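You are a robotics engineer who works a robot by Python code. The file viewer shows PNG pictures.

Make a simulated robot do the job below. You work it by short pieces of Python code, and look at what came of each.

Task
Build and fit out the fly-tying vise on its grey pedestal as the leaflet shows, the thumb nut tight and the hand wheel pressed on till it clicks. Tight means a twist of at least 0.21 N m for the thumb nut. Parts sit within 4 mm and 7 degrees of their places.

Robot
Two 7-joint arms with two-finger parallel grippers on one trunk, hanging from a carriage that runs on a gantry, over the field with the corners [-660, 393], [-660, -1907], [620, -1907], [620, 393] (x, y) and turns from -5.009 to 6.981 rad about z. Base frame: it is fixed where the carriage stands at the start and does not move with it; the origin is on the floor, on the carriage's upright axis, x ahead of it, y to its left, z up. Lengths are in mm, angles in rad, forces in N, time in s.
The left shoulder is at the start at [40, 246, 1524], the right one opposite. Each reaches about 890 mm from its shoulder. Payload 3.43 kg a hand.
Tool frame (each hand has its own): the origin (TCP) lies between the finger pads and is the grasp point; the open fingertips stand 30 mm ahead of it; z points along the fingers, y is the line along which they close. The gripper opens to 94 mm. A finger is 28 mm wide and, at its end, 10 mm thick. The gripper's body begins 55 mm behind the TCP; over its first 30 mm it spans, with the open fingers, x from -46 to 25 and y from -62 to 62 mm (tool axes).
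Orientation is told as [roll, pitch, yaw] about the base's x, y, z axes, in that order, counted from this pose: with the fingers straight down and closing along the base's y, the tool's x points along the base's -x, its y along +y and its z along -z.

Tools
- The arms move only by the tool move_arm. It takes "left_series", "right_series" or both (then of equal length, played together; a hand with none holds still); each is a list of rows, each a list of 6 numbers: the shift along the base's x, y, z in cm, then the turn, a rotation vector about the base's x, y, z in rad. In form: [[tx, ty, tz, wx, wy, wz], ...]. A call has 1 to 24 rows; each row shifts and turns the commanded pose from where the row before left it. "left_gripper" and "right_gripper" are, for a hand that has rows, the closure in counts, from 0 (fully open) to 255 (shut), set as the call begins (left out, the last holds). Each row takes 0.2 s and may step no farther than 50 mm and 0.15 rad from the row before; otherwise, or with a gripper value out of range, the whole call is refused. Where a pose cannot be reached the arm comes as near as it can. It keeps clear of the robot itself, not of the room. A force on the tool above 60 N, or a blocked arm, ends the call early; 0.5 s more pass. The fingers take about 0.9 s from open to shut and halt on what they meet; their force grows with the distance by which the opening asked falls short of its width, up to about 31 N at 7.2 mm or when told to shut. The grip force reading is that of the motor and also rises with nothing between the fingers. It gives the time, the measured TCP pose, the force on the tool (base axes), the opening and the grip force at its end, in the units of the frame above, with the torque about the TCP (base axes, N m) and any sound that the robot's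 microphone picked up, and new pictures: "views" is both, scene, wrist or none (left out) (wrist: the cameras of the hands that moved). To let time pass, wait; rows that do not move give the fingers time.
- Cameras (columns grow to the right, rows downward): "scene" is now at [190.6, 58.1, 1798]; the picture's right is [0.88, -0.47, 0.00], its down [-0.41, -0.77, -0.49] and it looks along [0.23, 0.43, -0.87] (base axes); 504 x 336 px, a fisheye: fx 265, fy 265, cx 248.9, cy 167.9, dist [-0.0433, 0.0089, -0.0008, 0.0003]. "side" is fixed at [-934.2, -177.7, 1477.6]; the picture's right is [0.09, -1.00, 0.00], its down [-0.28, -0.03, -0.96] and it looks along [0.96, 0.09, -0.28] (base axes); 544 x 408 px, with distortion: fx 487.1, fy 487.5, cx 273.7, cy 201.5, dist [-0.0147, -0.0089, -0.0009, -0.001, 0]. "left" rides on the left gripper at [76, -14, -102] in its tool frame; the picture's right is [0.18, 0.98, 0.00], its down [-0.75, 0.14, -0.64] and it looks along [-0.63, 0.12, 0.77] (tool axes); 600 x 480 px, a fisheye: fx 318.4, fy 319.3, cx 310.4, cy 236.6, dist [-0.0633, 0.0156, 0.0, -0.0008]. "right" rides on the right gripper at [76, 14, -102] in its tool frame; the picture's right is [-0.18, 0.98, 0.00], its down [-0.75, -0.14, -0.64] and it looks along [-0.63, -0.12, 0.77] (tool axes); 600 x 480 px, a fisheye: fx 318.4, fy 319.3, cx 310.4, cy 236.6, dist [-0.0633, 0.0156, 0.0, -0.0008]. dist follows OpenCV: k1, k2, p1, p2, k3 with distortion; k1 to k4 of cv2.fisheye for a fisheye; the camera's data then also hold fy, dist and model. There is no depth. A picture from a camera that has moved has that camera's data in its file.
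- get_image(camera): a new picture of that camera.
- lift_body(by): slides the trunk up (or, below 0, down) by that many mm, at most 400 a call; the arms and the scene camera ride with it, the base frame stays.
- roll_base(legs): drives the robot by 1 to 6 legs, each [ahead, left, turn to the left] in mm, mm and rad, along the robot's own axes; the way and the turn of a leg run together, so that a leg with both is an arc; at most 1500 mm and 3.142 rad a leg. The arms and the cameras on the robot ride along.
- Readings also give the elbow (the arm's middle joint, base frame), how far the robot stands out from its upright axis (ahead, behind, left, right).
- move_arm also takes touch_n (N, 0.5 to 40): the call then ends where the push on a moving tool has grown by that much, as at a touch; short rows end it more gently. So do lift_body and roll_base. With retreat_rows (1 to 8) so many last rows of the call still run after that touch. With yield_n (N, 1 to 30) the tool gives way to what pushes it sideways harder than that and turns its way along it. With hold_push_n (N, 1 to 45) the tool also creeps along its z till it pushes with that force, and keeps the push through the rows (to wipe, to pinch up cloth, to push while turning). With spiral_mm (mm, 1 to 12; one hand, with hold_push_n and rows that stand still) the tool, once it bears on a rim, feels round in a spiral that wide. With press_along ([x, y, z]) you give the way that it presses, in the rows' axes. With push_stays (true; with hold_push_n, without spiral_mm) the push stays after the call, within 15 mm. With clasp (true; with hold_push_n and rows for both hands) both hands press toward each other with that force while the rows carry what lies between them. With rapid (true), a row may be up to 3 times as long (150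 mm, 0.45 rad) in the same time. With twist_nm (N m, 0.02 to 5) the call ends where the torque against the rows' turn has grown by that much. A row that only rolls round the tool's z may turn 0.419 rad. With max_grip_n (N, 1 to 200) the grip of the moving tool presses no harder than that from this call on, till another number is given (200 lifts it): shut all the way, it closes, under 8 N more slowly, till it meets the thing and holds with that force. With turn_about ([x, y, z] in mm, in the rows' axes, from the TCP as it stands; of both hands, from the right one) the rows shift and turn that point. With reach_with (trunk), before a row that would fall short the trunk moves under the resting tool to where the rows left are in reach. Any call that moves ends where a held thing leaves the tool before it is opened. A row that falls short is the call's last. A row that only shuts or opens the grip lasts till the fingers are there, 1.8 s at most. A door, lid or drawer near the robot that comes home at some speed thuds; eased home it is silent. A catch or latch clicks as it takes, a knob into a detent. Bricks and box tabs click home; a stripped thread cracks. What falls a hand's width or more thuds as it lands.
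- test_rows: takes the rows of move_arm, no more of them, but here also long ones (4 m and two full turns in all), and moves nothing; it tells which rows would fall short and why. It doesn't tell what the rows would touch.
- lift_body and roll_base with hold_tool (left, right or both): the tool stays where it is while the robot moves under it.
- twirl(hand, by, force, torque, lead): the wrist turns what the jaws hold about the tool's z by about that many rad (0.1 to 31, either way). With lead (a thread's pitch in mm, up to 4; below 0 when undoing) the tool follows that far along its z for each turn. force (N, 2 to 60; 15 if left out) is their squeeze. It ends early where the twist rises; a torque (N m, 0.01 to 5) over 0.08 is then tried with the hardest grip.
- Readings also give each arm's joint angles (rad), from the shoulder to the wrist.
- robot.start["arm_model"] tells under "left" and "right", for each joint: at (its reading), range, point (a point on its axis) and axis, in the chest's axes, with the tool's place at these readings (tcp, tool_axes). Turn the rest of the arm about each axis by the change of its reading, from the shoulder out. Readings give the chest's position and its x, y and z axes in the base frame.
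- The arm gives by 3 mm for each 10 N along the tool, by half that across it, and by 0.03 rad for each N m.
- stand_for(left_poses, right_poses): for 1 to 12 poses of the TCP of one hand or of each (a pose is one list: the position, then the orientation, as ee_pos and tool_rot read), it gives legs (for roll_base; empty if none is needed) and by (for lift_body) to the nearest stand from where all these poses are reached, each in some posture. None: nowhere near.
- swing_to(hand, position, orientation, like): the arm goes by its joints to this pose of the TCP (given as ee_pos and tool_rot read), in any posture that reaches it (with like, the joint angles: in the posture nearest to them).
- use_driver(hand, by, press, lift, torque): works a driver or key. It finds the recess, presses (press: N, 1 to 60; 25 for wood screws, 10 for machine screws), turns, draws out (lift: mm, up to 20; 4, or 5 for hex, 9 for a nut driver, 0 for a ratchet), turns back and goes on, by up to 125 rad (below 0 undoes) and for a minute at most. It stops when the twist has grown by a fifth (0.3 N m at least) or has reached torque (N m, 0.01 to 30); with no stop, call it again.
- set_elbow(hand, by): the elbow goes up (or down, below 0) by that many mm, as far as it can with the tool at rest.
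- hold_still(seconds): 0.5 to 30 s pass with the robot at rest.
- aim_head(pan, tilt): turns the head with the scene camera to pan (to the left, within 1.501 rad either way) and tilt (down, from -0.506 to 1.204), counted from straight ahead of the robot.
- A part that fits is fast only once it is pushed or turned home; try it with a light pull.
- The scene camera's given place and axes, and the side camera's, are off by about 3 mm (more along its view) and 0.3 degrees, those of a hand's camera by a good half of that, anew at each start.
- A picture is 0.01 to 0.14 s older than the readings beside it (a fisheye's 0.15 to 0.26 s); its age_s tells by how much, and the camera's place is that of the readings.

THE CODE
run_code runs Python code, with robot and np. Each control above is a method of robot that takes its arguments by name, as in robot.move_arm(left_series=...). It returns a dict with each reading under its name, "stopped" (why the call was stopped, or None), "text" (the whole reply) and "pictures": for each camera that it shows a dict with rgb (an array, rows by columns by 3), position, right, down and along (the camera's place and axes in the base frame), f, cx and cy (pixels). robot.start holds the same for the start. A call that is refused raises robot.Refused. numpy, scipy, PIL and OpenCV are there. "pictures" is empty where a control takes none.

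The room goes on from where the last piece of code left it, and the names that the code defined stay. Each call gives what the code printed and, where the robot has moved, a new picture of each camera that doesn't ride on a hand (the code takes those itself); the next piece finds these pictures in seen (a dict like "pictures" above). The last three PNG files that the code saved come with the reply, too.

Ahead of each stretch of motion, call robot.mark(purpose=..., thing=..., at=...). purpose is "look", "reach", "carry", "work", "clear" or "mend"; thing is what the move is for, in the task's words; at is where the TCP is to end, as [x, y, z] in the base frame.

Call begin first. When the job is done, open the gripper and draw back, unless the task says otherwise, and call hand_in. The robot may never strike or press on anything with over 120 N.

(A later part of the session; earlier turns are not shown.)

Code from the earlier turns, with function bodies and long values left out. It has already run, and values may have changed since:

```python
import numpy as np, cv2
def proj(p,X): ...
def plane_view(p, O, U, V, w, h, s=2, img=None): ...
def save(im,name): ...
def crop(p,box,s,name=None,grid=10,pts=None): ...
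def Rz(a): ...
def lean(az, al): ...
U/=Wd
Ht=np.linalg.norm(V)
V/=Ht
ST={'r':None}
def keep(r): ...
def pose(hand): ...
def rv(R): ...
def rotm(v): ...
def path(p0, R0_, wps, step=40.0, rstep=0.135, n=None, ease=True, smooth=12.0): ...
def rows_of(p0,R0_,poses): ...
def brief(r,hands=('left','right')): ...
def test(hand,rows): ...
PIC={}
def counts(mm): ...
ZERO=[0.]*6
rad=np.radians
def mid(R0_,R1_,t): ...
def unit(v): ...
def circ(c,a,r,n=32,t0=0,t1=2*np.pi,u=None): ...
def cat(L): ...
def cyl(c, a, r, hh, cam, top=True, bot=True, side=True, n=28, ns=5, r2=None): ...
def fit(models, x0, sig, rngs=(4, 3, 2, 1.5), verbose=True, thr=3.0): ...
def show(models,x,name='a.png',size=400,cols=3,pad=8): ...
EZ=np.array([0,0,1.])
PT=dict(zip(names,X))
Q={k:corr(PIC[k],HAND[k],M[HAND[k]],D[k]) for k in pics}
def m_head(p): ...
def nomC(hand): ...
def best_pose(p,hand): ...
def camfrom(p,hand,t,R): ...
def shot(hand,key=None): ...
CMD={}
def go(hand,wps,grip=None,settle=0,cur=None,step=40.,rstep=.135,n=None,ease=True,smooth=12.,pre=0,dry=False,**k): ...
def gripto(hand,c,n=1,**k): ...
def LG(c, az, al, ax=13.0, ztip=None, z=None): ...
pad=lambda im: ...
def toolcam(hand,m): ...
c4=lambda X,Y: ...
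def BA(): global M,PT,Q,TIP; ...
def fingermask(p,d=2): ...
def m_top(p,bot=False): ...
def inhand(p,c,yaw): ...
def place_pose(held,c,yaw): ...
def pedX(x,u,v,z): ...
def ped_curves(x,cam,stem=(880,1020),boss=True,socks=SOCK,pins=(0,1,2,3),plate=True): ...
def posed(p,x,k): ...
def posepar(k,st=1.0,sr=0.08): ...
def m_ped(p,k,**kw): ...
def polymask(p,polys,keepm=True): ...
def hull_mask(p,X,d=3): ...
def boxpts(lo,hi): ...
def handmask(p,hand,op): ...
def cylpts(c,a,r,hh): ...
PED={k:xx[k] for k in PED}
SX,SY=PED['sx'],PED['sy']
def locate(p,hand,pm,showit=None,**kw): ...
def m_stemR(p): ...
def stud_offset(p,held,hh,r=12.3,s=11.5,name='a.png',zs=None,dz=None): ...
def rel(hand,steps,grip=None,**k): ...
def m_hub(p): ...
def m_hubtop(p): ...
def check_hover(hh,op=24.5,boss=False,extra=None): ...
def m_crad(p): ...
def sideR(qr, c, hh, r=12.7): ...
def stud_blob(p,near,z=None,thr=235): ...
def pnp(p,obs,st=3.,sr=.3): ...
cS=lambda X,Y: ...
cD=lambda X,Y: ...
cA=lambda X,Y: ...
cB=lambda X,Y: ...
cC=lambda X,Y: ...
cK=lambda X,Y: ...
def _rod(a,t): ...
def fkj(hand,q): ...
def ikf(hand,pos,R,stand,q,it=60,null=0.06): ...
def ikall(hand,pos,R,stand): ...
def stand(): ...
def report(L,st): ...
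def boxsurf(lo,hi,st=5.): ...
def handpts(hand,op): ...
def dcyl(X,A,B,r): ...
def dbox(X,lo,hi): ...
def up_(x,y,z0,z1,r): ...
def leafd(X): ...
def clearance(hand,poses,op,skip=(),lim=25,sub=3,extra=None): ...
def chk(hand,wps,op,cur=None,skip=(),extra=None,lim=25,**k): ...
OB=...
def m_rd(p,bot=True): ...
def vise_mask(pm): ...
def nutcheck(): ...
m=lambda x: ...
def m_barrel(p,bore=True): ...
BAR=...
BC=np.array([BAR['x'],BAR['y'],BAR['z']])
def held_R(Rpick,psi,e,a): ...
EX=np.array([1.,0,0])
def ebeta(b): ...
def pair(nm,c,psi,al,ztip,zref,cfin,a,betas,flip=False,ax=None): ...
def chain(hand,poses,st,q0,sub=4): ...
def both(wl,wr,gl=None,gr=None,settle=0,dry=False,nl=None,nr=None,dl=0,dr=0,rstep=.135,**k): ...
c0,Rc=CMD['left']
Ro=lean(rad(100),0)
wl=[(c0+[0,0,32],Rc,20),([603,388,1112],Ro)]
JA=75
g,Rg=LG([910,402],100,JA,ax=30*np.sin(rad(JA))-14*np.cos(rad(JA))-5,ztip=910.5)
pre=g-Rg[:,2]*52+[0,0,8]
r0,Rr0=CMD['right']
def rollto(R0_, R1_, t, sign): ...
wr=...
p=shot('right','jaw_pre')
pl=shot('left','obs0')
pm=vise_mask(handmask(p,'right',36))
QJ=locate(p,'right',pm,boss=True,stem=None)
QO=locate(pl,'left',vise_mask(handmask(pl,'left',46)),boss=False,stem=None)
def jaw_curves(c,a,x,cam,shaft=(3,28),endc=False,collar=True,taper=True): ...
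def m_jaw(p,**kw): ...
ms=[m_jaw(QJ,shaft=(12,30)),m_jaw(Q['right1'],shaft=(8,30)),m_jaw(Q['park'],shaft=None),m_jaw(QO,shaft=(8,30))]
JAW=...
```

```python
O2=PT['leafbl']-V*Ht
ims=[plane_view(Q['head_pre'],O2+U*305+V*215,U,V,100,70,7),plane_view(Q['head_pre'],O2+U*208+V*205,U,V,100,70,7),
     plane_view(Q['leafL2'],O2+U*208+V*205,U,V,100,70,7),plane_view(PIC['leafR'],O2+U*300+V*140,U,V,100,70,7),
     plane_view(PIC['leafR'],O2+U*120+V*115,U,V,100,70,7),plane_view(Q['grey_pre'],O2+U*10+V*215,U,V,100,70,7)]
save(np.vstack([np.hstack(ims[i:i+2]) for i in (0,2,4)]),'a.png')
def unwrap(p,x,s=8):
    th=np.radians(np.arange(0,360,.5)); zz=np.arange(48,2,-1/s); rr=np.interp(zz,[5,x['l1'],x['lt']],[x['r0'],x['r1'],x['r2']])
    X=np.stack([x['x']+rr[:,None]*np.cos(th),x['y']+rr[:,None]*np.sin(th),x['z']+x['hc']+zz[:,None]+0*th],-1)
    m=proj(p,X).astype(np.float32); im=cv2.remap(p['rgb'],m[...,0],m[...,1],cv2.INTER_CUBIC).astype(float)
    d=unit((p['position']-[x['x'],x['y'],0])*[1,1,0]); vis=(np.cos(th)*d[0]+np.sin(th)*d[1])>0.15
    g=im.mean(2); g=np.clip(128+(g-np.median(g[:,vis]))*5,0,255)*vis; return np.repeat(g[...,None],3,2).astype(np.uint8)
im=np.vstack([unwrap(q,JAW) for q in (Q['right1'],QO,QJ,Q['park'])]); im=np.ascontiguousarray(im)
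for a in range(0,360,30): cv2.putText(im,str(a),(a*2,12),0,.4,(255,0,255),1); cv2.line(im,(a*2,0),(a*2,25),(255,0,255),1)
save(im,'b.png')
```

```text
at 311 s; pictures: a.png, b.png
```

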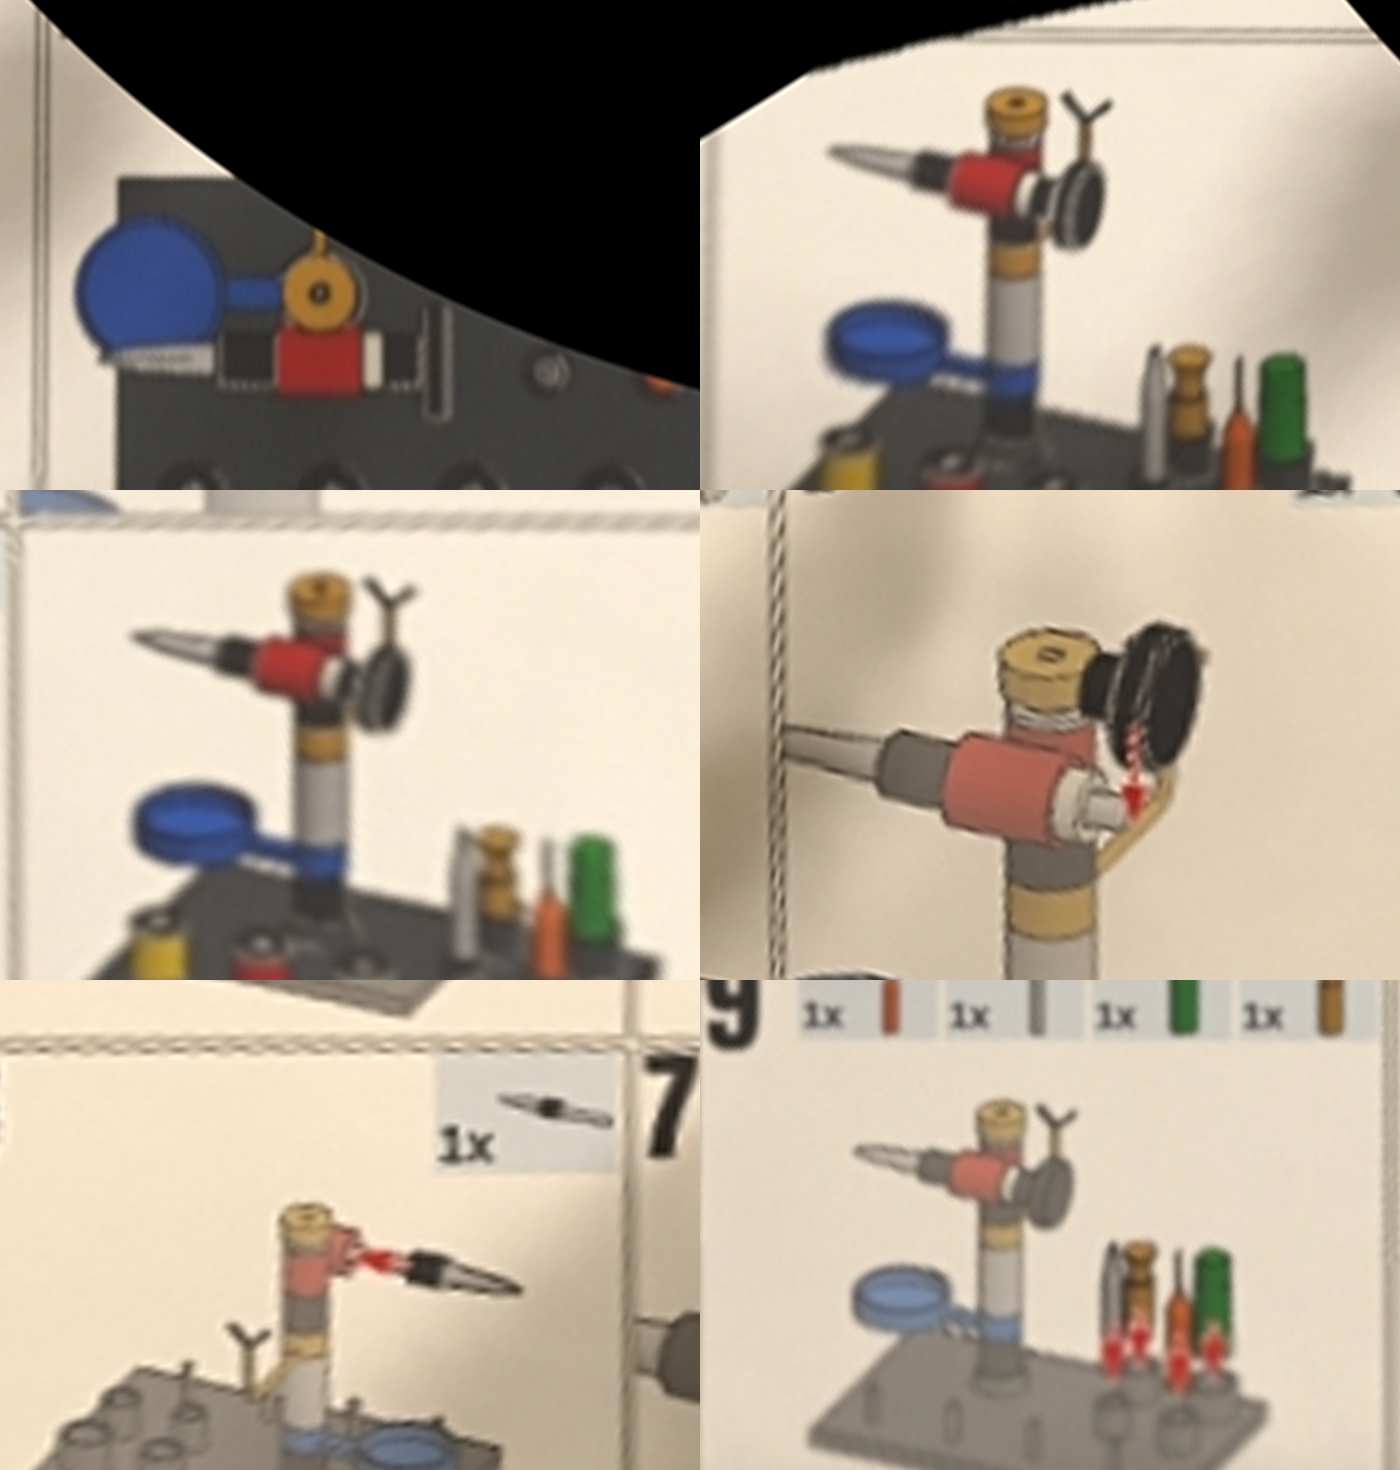

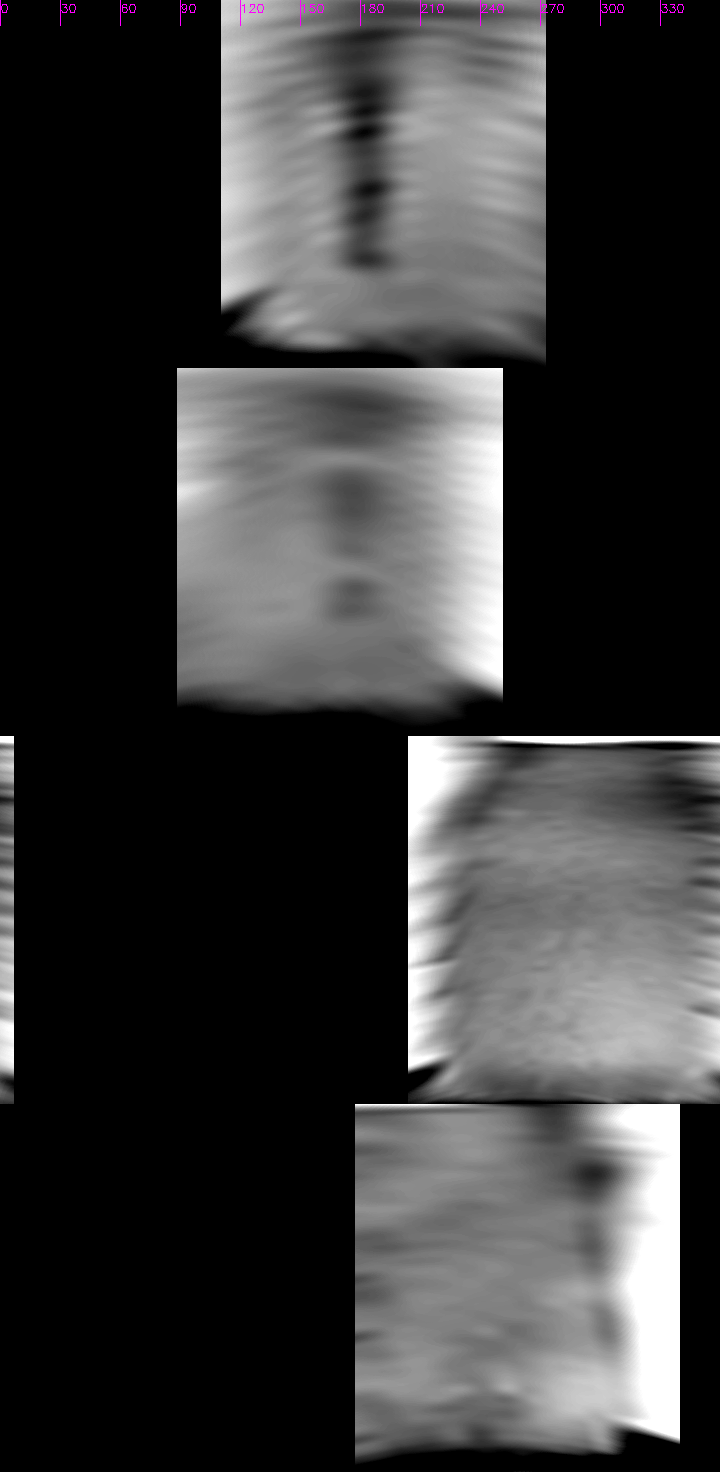

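```python
PSI=115; JA=75; BETA=25
g,Rg=LG([JAW['x'],JAW['y']],PSI,JA,ax=30*np.sin(rad(JA))-14*np.cos(rad(JA))-6,ztip=912.6)
off=CMD['right'][0]-QJ['t']; print(off,g)
wp=[(g-Rg[:,2]*36+off+[0,0,2],Rg,15),(g+off,Rg,14)]
chk('right',wp,32)
loc=Rg.T@(np.array([JAW['x'],JAW['y'],JAW['z']])-g); print(loc)
R2=held_R(Rg,PSI,ebeta(BETA),-EX); tin=BC-EX*17-R2@loc; print(tin,R2)
r0,Rr0=CMD['right']
seq=[(g,Rg),(g+[0,0,40],Rg),([800,270,1090],mid(Rg,R2,.4)),([600,230,1090],mid(Rg,R2,.9)),(tin-EX*70+[0,-20,10],R2),(tin-EX*62,R2),(tin,R2)]
seq=[(np.array(a,float),b) for a,b in seq]
test('right',rows_of(r0,Rr0,seq))
o,q,Ps=chain('right',seq,stand(),ST['r']['right_joint angles']); print(o,q,Ps[3:6].round())
```

```text
[-0.33  0.72  0.94] [918.78 384.89 933.89]
clearance {'orange': (7.1, 'finger', 6.0), 'jaws': (5.8, 'finger', 6.0)}
[-17.7    0.    24.78]
[ 600.01  288.8  1024.45] [[-0.97  0.    0.26]
 [ 0.23  0.42  0.88]
 [-0.11  0.91 -0.41]]
right 7 rows: right hand would fall short: row 4, 5, 6, 7 (row 4: joint 5, 7 at its end (1 is at the shoulder); short by 196.0 mm and 0.768 rad; another posture of the arm reaches the last pose; with reach_with the robot looks for a place from which the rows are in reach)
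[(np.float64(1.8412194188025353e-13), np.float64(0.7955145180326877)), (np.float64(1.3164098578718862e-13), np.float64(0.8253695493671143)), (np.float64(1.8696947198425244), np.float64(0.020000000000000018)), (np.float64(1.817310661588116e-13), np.float64(0.047645278303362515)), (np.float64(1.1104480835207686e-13), np.float64(0.1869844790699895)), (np.float64(1.5156797222126651e-13), np.float64(0.250431419423635)), (np.float64(2.9916637395267197e-13), np.float64(0.2172193449359976))] [ 0.88  0.03 -2.02  1.43 -0.56 -1.79 -2.09] [[ 838.  175. 1301.]
 [ 591.  157. 1159.]
 [ 551.  122. 1102.]]
at 311 s; pictures: scene, side
```

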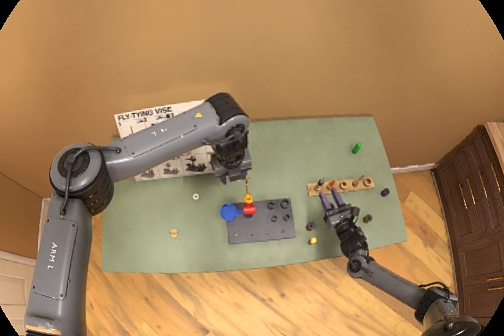

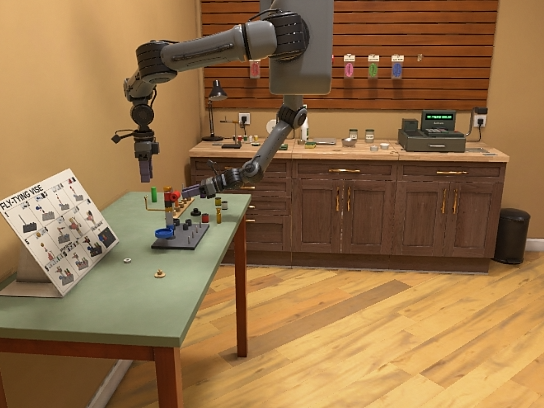

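```python
def tst(hand,seq,cur=None):
    seq=[(np.array(a,float),b) for a,b in seq]; p_,R_=CMD[hand] if cur is None else cur
    return robot.test_rows(**{hand+'_series':rows_of(p_,R_,seq)})['text'][:230]
for B in (25,35,45):
    R2=held_R(Rg,PSI,ebeta(B),-EX); tin=BC-EX*17-R2@loc
    for nm,mids in dict(late=[([800,290,1100],mid(Rg,R2,.1)),([640,250,1110],mid(Rg,R2,.35)),([560,260,1080],mid(Rg,R2,.8))],
                    steep=[([820,320,1100],lean(rad(120),rad(45))),([640,270,1130],lean(rad(130),rad(40))),([560,270,1090],mid(lean(rad(130),rad(40)),R2,.6))],
                    far=[([820,400,1120],mid(Rg,R2,.2)),([640,330,1130],mid(Rg,R2,.6)),([560,290,1090],mid(Rg,R2,.9))]).items():
        print(B,nm,tst('right',[(g,Rg),(g+[0,0,40],Rg)]+mids+[(tin-EX*62,R2),(tin,R2)]))
```

```text
25 late right hand would fall short: row 4, 5, 6, 7 (row 4: joint 5, 7 at its end (1 is at the shoulder); short by 52.0 mm and 0.14 rad; another posture of the arm reaches the last pose; with reach_with the robot looks for a place from wh
25 steep every row is in reach
25 far every row is in reach
35 late right hand would fall short: row 4, 5, 6 (row 4: joint 5, 7 at its end (1 is at the shoulder); short by 32.0 mm and 0.07 rad; another posture of the arm reaches the last pose; with reach_with the robot looks for a place from which
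35 steep every row is in reach
35 far every row is in reach
45 late every row is in reach
45 steep every row is in reach
45 far every row is in reach
at 311 s; pictures: scene, side
```

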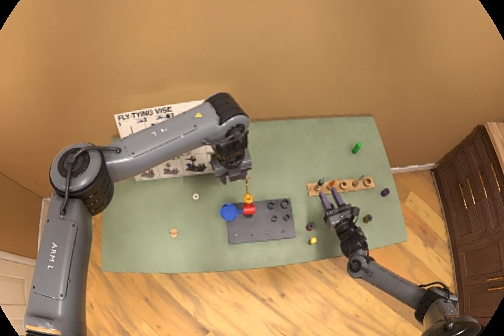

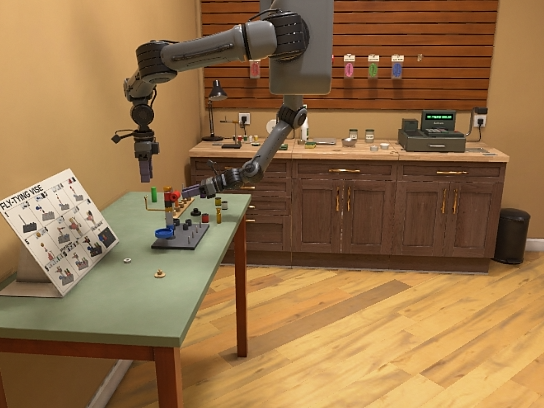

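```python
robot.mark(purpose='reach',thing='jaws',at=g.tolist())
go('right',wp,grip=counts(33),settle=1)
p=shot('right'); pm=handmask(p,'right',33)
x=fit([m_jaw(pm,shaft=(12,25))],dict(JAW),dict(x=1.5,y=1.5,z=.7),rngs=(4,2,1.5))
print(p['R'].T@(np.array([x['x'],x['y'],x['z']])-p['t']))
show([m_jaw(pm,shaft=(12,25))],x,'a.png',size=800,pad=25)
```

```text
t=312.1 stopped=None
 right pos [917.2, 385.5, 936.3] rot [0.002, 1.31, -1.129] F [0.1, -0.8, 0.9] T [-0.01, 0.01, 0.06] open 33.3 grip 0.0 q [0.173, 0.661, -0.99, 1.031, 0.424, 0.426, -2.267] 
 chest [610.7, -121.7, 1528.1] right joints allow a turn about the tool's z of: [6.283, -1.571]
 read-cmd [-1.25 -0.11  1.48] [ 0.06 -0.    0.2 ]
x=910.32(0.29) y=403.53(0.35) z=910.33(0.30) | n=21 med=0.50
[-19.61   2.08  24.97]
at 312 s; pictures: scene, side, a.png
```

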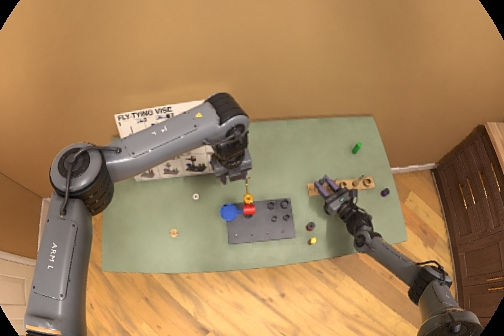

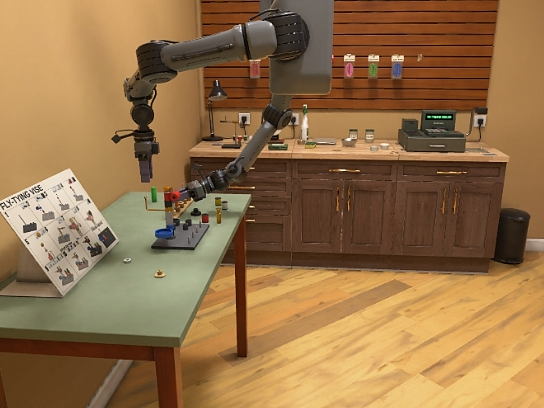

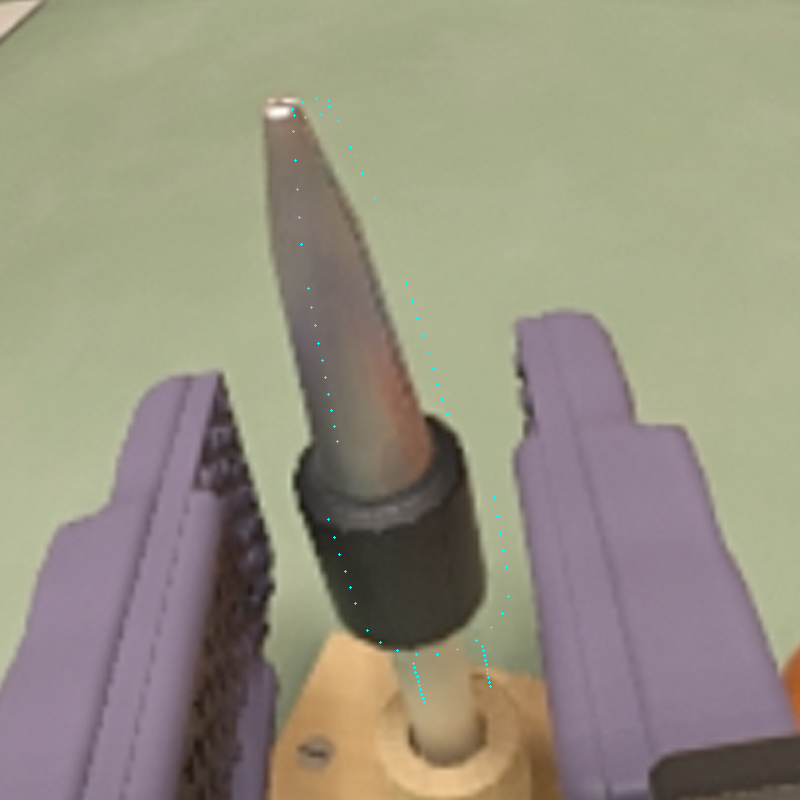

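```python
x=fit([m_jaw(pm,shaft=(12,25))],dict(JAW,x=JAW['x']-2,y=JAW['y']-1),dict(x=2,y=2,z=.7),rngs=(6,4,2,1.5))
print(p['R'].T@(np.array([x['x'],x['y'],x['z']])-p['t']),p['t'],p['tcp']['right'][0])
show([m_jaw(pm,shaft=(12,25))],x,'a.png',size=600,pad=25)
```

```text
x=907.69(0.11) y=402.73(0.16) z=911.31(0.19) | n=79 med=0.25
[-18.55  -0.64  25.1 ] [916.5  385.38 935.71] [917.2 385.5 936.3]
at 312 s; pictures: a.png
```

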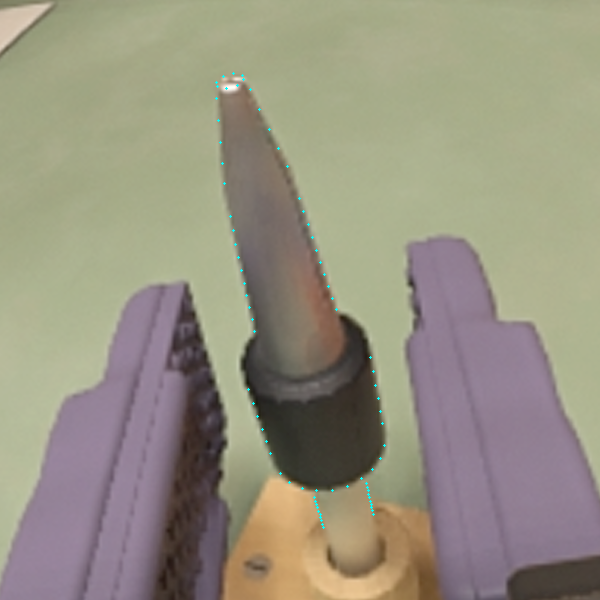

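```python
r=gripto('right',255,2)
p=shot('right','jaw_in'); pm=handmask(p,'right',21)
x=fit([m_jaw(pm,shaft=(12,25))],x,dict(x=1,y=1,z=.5,tx=1,ty=1),rngs=(4,2,1.5))
JC=p['R'].T@(np.array([x['x'],x['y'],x['z']])-p['t']); JA_=p['R'].T@unit([np.tan(rad(x['tx'])),np.tan(rad(x['ty'])),1]); print(JC,JA_*100)
show([m_jaw(pm,shaft=(12,25))],x,'a.png',size=600,pad=25)
c0,Rc=CMD['right']
robot.mark(purpose='carry',thing='jaws',at=[600,289,1024])
go('right',[(c0+[0,0,40],Rc)],step=10,settle=2)
p=shot('right','jaw_up'); crop(p,(240,70,400,290),5,'b.png')
```

```text
t=313.3 stopped=None
 right pos [917.1, 385.6, 936.4] rot [0.002, 1.31, -1.129] F [0.6, -0.2, 0.4] T [-0.03, -0.06, 0.02] open 19.0 grip 31.2 q [0.173, 0.661, -0.99, 1.033, 0.424, 0.426, -2.267] 
 chest [610.7, -121.7, 1528.1] right joints allow a turn about the tool's z of: [6.283, -1.571]
x=908.15(0.16) y=402.50(0.20) z=911.49(0.34) tx=0.39(0.22) ty=-0.74(0.32) | n=54 med=0.18
[-18.62  -0.23  24.54] [ 96.22   0.14 -27.23]
t=314.8 stopped=None
 right pos [919.3, 386.3, 976.3] rot [0.0, 1.309, -1.13] F [0.5, 1.1, -1.2] T [0.0, -0.02, -0.01] open 19.0 grip 31.3 q [0.148, 0.778, -0.988, 1.237, 0.415, 0.316, -2.26] 
 chest [610.7, -121.8, 1528.1] right joints allow a turn about the tool's z of: [6.283, -1.396]
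 read-cmd [0.85 0.69 1.48] [0.   0.   0.26]
at 315 s; pictures: scene, side, a.png, b.png
```

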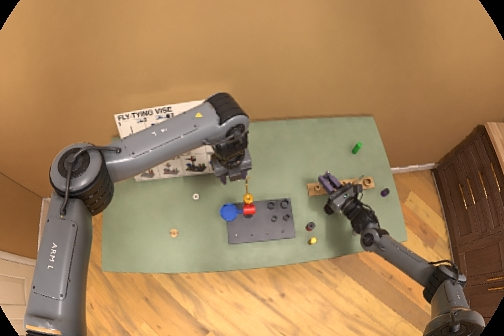

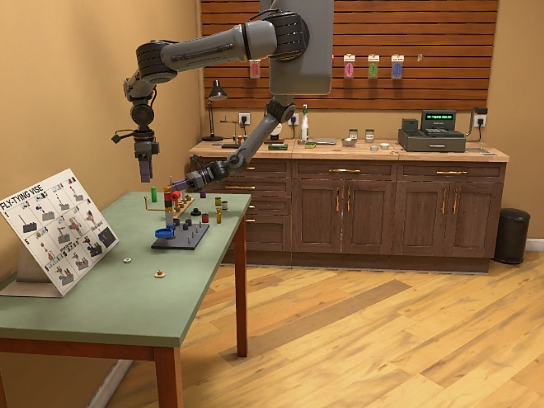

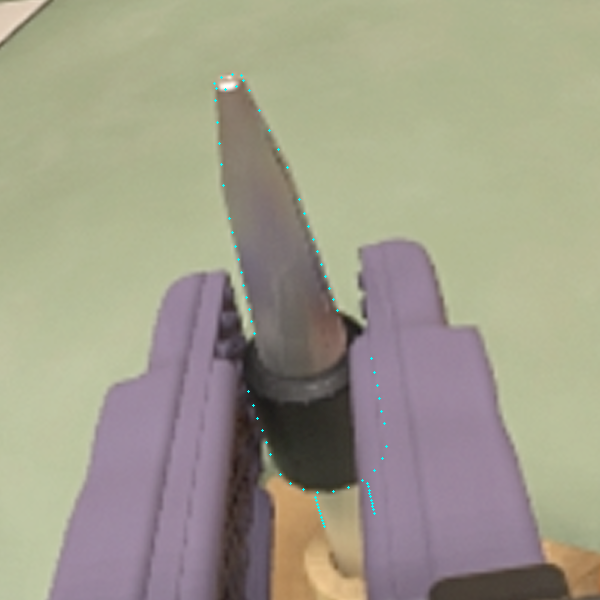

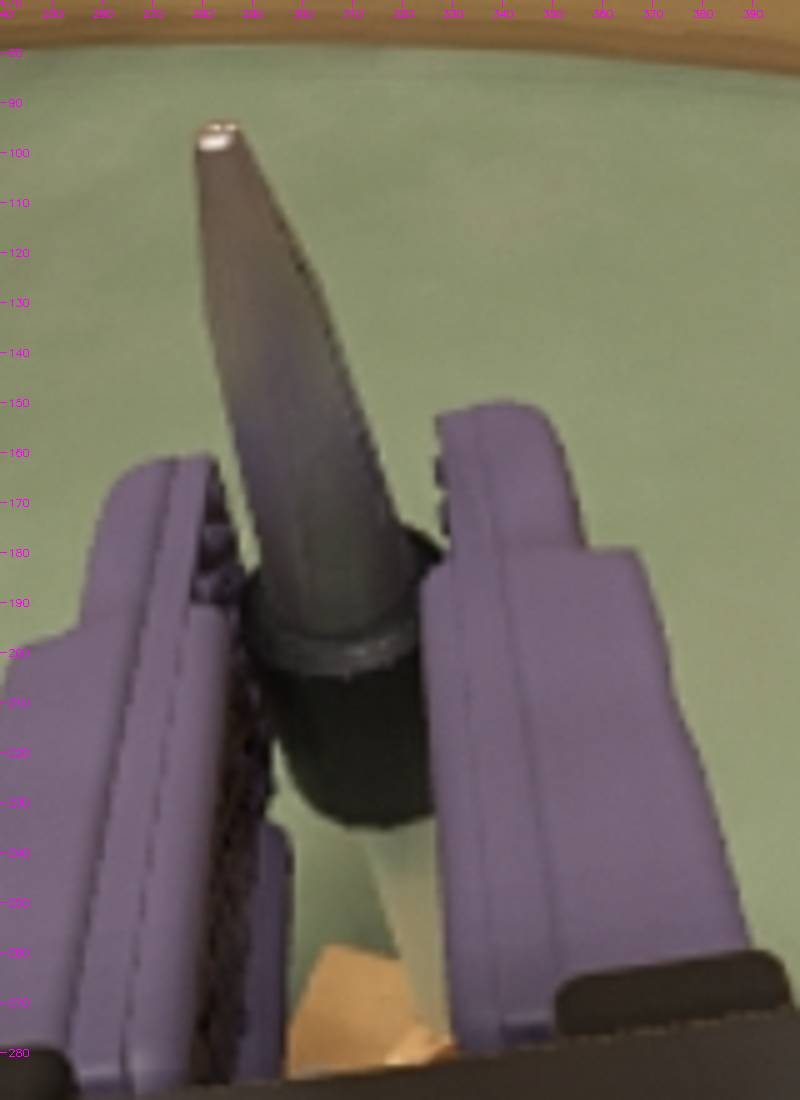

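```python
from scipy.spatial import cKDTree
def hand_obst(hand,op,ps=None):
    t,R=pose(hand) if ps is None else ps; T=cKDTree(t+np.vstack(list(handpts(hand,op).values()))@R.T); return lambda X:T.query(X)[0]
OB.pop('jaws',None); OB['lefthand']=hand_obst('left',46)
JA_=unit(JA_+np.array([.9659,0,-.2588])); JC[1]=0; JA_[1]=0
JP=np.vstack([circ(JC+JA_*s,JA_,r_,8)[0] for s,r_ in [(s,4.8) for s in range(-55,0,5)]+[(s,9.7) for s in (0,10,21)]+[(s,5) for s in range(25,71,5)]])
BA_=rotm(np.radians([0,BAR['pit'],BAR['yaw']]))@EX
def jaw_pose(cc,beta):
    a=-BA_; e=ebeta(beta); e=unit(e-a*(a@e)); et=unit(EZ-JA_*(JA_@EZ))
    R=np.array([e,np.cross(a,e),a]).T@np.array([et,np.cross(JA_,et),JA_])
    return cc-R@JC,R
MOUTH=BC-BA_*BAR['H']/2
th,R2=jaw_pose(MOUTH-BA_*(55+7),25); tin,_=jaw_pose(MOUTH,25)
Rs=lean(rad(128),rad(45))
wp=[([850,320,1080],mid(CMD['right'][1],Rs,.7)),([740,255,1110],Rs),([610,235,1105],mid(Rs,R2,.3)),(th+[-12,-22,22],mid(Rs,R2,.9)),(th,R2,14)]
chk('right',wp,19,extra=JP,lim=40); rows=go('right',wp,dry=True); print(len(rows))
print(tst('right',[w[:2] for w in wp]+[(tin,R2)]))
chk('right',[(tin,R2)],30,cur=(th,R2))
```

```text
clearance {'orange': (21.2, 'finger', 0.0), 'rack': (39.5, 'held', 0.0), 'racks': (17.5, 'held', 0.0), 'head': (6.6, 'held', 20.0), 'tnut': (20.9, 'held', 20.0), 'stack': (22.1, 'held', 20.0), 'stem': (29.0, 'held', 20.0)}
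right 20 rows: every row is in reach
20
every row is in reach
clearance {'head': (3.6, 'finger', 2.0), 'tnut': (7.3, 'finger', 2.0), 'stack': (19.8, 'finger', 2.0), 'stem': (19.2, 'finger', 2.0)}
at 315 s; pictures: scene, side
```

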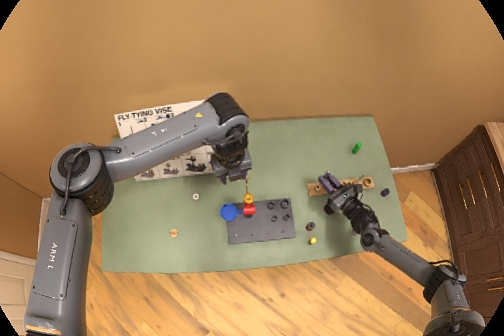

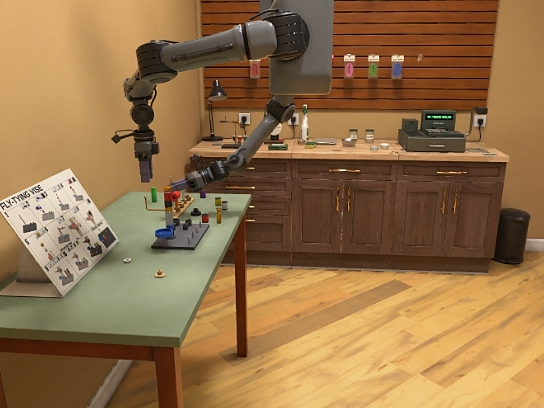

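```python
th,R2=jaw_pose(MOUTH-BA_*(55+11),25)
wp=[([850,320,1080],mid(CMD['right'][1],Rs,.7)),([740,255,1110],Rs),([610,235,1105],mid(Rs,R2,.3)),(th+[-10,-22,22],mid(Rs,R2,.9)),(th,R2,14)]
go('right',wp,dry=True)
go('right',wp,settle=2)
pr=shot('right','jaw_hov'); pl=shot('left','jaw_hovL')
crop(pr,(150,60,480,320),4,'a.png',grid=20); crop(pl,(150,130,400,300),5,'b.png',grid=20)
```

```text
right 20 rows: every row is in reach
t=319.4 stopped=None
 right pos [533.4, 291.8, 1024.5] rot [1.149, -0.112, -0.249] F [-0.8, -0.4, -0.5] T [-0.05, -0.02, -0.02] open 19.0 grip 31.1 q [0.88, -0.152, -2.192, 1.246, 0.243, -1.749, -2.751] 
 chest [610.7, -121.7, 1527.6] right joints allow a turn about the tool's z of: [2.967, -1.571]
 read-cmd [0.38 1.86 0.72] [0.05 0.23 0.05]
at 319 s; pictures: scene, side, a.png, b.png
```

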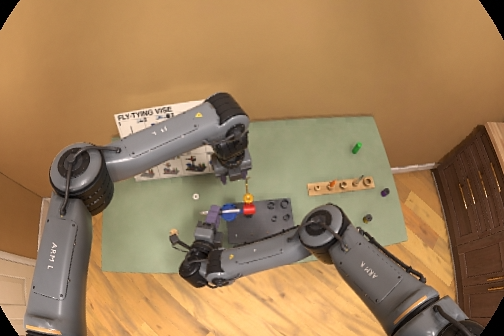

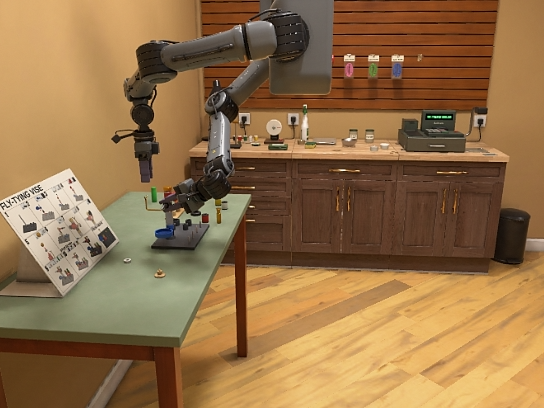

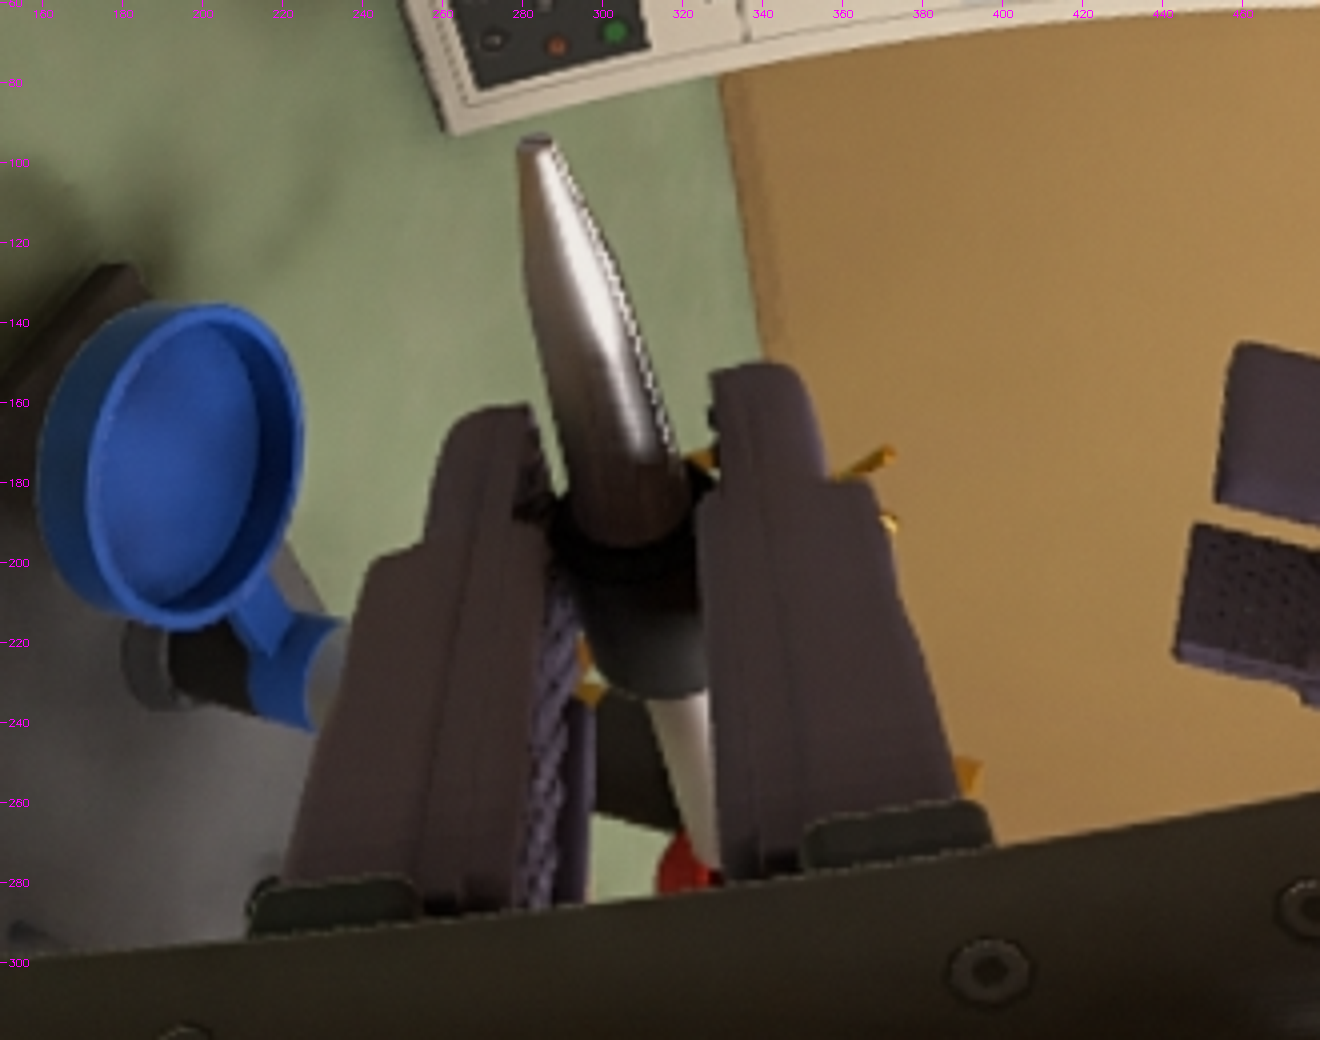

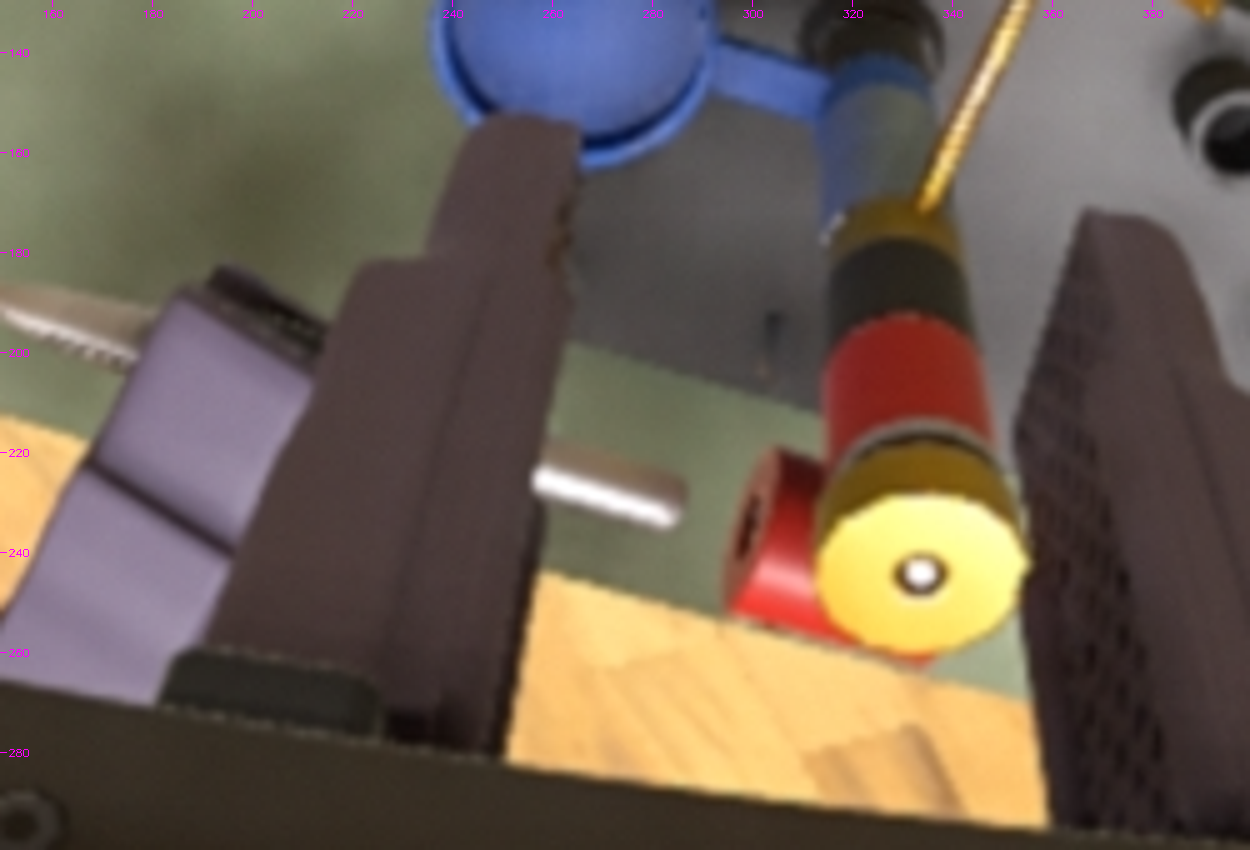

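```python
def axdir(x,k): return rotm(np.radians([0,x[k+'p'],x[k+'w']]))@EX
def joint_jaw(pl,pr,opl=46,x0=None,showit=True,shaftL=(28,54)):
    cc=pr['t']+pr['R']@JC; a=-pr['R']@JA_
    RH=pr['t']+np.vstack([boxpts([-14,9,-55],[14,25,30]),boxpts([-14,-9,-55],[14,-25,30])])@pr['R'].T
    ml=hull_mask(handmask(pl,'left',opl),RH,2); mlp=vise_mask(ml)
    mlp=hull_mask(mlp,cylpts(cc+a*55,a,7,130))
    mlb=hull_mask(hull_mask(ml,cylpts([SX,SY,1049],EZ,14.5,16),1),cylpts([SX,SY,1033],EZ,13,40),1)
    mr=handmask(pr,'right',20); mrp=vise_mask(hull_mask(mr,cylpts(cc+a*55,a,10,130))); mrb=hull_mask(mr,cylpts(cc+a*55,a,5,55),1)
    x=dict(PED); sig={}
    for k,(s1,s2) in dict(E=(.8,.07),F=(1.,.08)).items():
        u,v=posepar(k,s1,s2); x.update(u); sig.update(v)
    x.update(jx=0,jy=0,jz=0,jp=0,jw=0,ls=55,dx=SX-65.5,dy=SY,dz=911,dR=29.3,di=26.5,bx=BAR['x'],by=BAR['y'],bz=BAR['z'],nz=1047.8,rs=4.7)
    sig.update(jx=.4,jy=.15,jz=.4,jp=.6,jw=.2,ls=3,dx=1,dy=3,dz=2,dR=.5,di=1,bx=.2,by=.2,bz=.3,nz=.7,rs=.2)
    if x0: x.update(x0)
    def jpose(x):
        q=posed(pr,x,'F'); dR=rotm(np.radians([x['Fa'],x['Fb'],x['Fc']])); R=dR@pr['R']; t=q['position']+dR@(pr['t']-pr['position'])
        return t+R@(JC+[x['jx'],x['jy'],x['jz']]),R@rotm(np.radians([0,x['jp'],x['jw']]))@JA_,t,R
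    def mj(p,k,**kw):
        def f(x):
            c,a,_,_=jpose(x); return (posed(p,x,k),*jaw_curves(c,a,dict(JAW,ls=x['ls'],rs=x['rs']),p['position'],**kw))
        return f
    def md(p,k): return lambda x:(posed(p,x,k),*cat([circ([x['dx'],x['dy'],x['dz']],EZ,x['dR'],40),circ([x['dx'],x['dy'],x['dz']],EZ,x['di'],30)]))
    def mb(p,k,bore): return lambda x:(posed(p,x,k),*m_barrel(p,bore)(dict(BAR,x=x['bx'],y=x['by'],z=x['bz']))[1:])
    mn=lambda x:(posed(ml,x,'E'),*cat([circ([SX,SY,x['nz']],EZ,14.5,30),circ([SX,SY,PED['zt']],EZ,2.2,10)]))
    ms=[m_ped(mlp,'E',boss=False,stem=None),m_ped(mrp,'F',boss=False,stem=None,socks=()),mj(ml,'E',shaft=shaftL,endc=True,collar=False),mj(mr,'F',shaft=(8,50),endc=True),md(ml,'E'),md(mr,'F'),mb(mlb,'E',False),mb(mrb,'F',False),mn]
    x=fit(ms,x,sig,rngs=(4,3,2,1.5))
    if showit: show(ms,x,'a.png',size=480)
    c,a,t,R=jpose(x); end=c-a*x['ls']; mo=np.array([x['bx'],x['by'],x['bz']])-BA_*BAR['H']/2; d=mo-end
    print('end',end,'gap',d@BA_,'lateral need',d-BA_*(d@BA_),'turn need deg',np.degrees(np.cross(-a,BA_)))
    return x,d,np.cross(-a,BA_),end,t,R
x,d,w,end,t,R=joint_jaw(pl,pr)
```

```text
rs=5.00(0.12) Ex=-0.89(0.20) Ey=1.04(0.31) Ez=0.57(0.27) Ea=0.05(0.05) Eb=0.06(0.03) Ec=0.05(0.04) Fx=0.44(0.32) Fy=0.03(0.33) Fz=-1.27(0.41) Fa=-0.03(0.07) Fb=0.04(0.07) Fc=-0.02(0.07) jx=-0.10(0.13) jy=-0.21(0.07) jz=0.32(0.21) jp=-0.23(0.14) jw=0.01(0.08) ls=52.82(0.32) dx=574.18(0.15) dy=332.51(0.17) dz=909.63(0.27) dR=28.79(0.07) di=28.76(0.08) bx=640.39(0.12) by=306.37(0.17) bz=1016.17(0.22) nz=1048.33(0.20) | n=460 med=0.26
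end [ 610.86  307.59 1014.95] gap 12.624467221130809 lateral need [-0.01 -1.08  1.11] turn need deg [-0.   -0.17  0.27]
at 319 s; pictures: a.png
```

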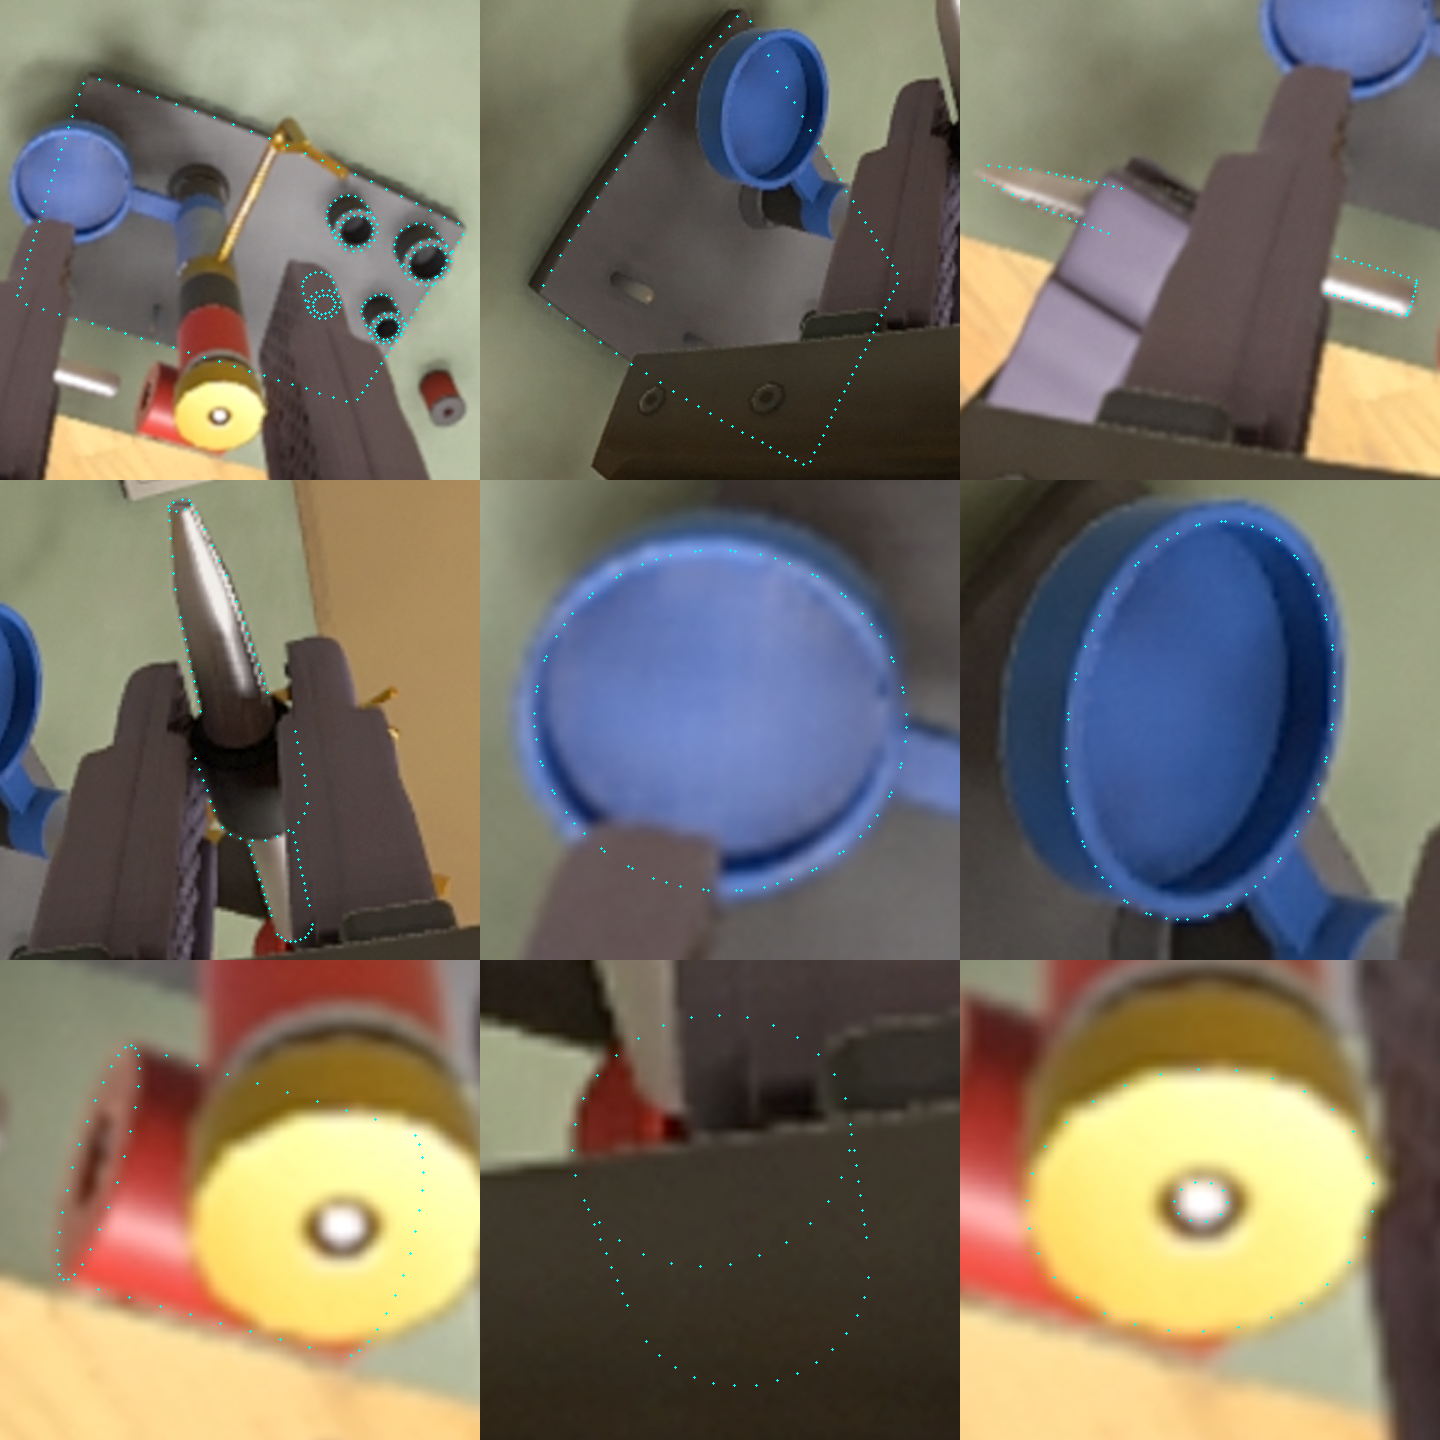

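```python
dd=d-BA_*2.0
r=rel('right',[(*(dd*.4),*(w*.5)),(*(dd*.4),*(w*.5)),(*(dd*.2),),(0,0,0),(0,0,0)])
pr=shot('right'); pl=shot('left')
X0J=dict(dR=30.2,di=27.2,dx=574.2,dz=909.8,ls=52.8,rs=4.9)
x,d,w,end,t,R=joint_jaw(pl,pr,x0=X0J,shaftL=(20,52))
save(np.hstack([crop(pl,(260,205,330,265),10),crop(pr,(285,230,355,290),10)]),'b.png')
```

```text
t=320.7 stopped=None
 right pos [541.5, 289.6, 1024.1] rot [1.149, -0.12, -0.25] F [0.3, 0.2, -1.3] T [-0.01, 0.04, -0.01] open 19.0 grip 30.4 q [0.892, -0.131, -2.197, 1.281, 0.241, -1.763, -2.747] 
 chest [610.7, -121.7, 1527.6] right joints allow a turn about the tool's z of: [2.967, -1.571]
rs=4.99(0.11) Ex=-0.86(0.20) Ey=0.98(0.30) Ez=0.53(0.26) Ea=0.07(0.05) Eb=0.04(0.03) Ec=0.05(0.04) Fx=0.15(0.29) Fy=0.51(0.30) Fz=0.14(0.35) Fa=-0.00(0.06) Fb=-0.05(0.07) Fc=-0.04(0.07) jx=-0.13(0.12) jy=-0.25(0.07) jz=0.50(0.19) jp=-0.14(0.14) jw=0.03(0.08) ls=51.33(0.37) dx=572.44(0.14) dy=333.11(0.13) dz=911.16(0.23) dR=29.88(0.06) di=26.83(0.07) bx=640.39(0.11) by=306.35(0.16) bz=1015.95(0.20) nz=1048.30(0.20) | n=463 med=0.20
end [ 618.22  306.92 1017.15] gap 5.248051733668017 lateral need [ 0.   -0.45 -1.28] turn need deg [0.   0.3  0.17]
at 321 s; pictures: scene, side, a.png, b.png
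```

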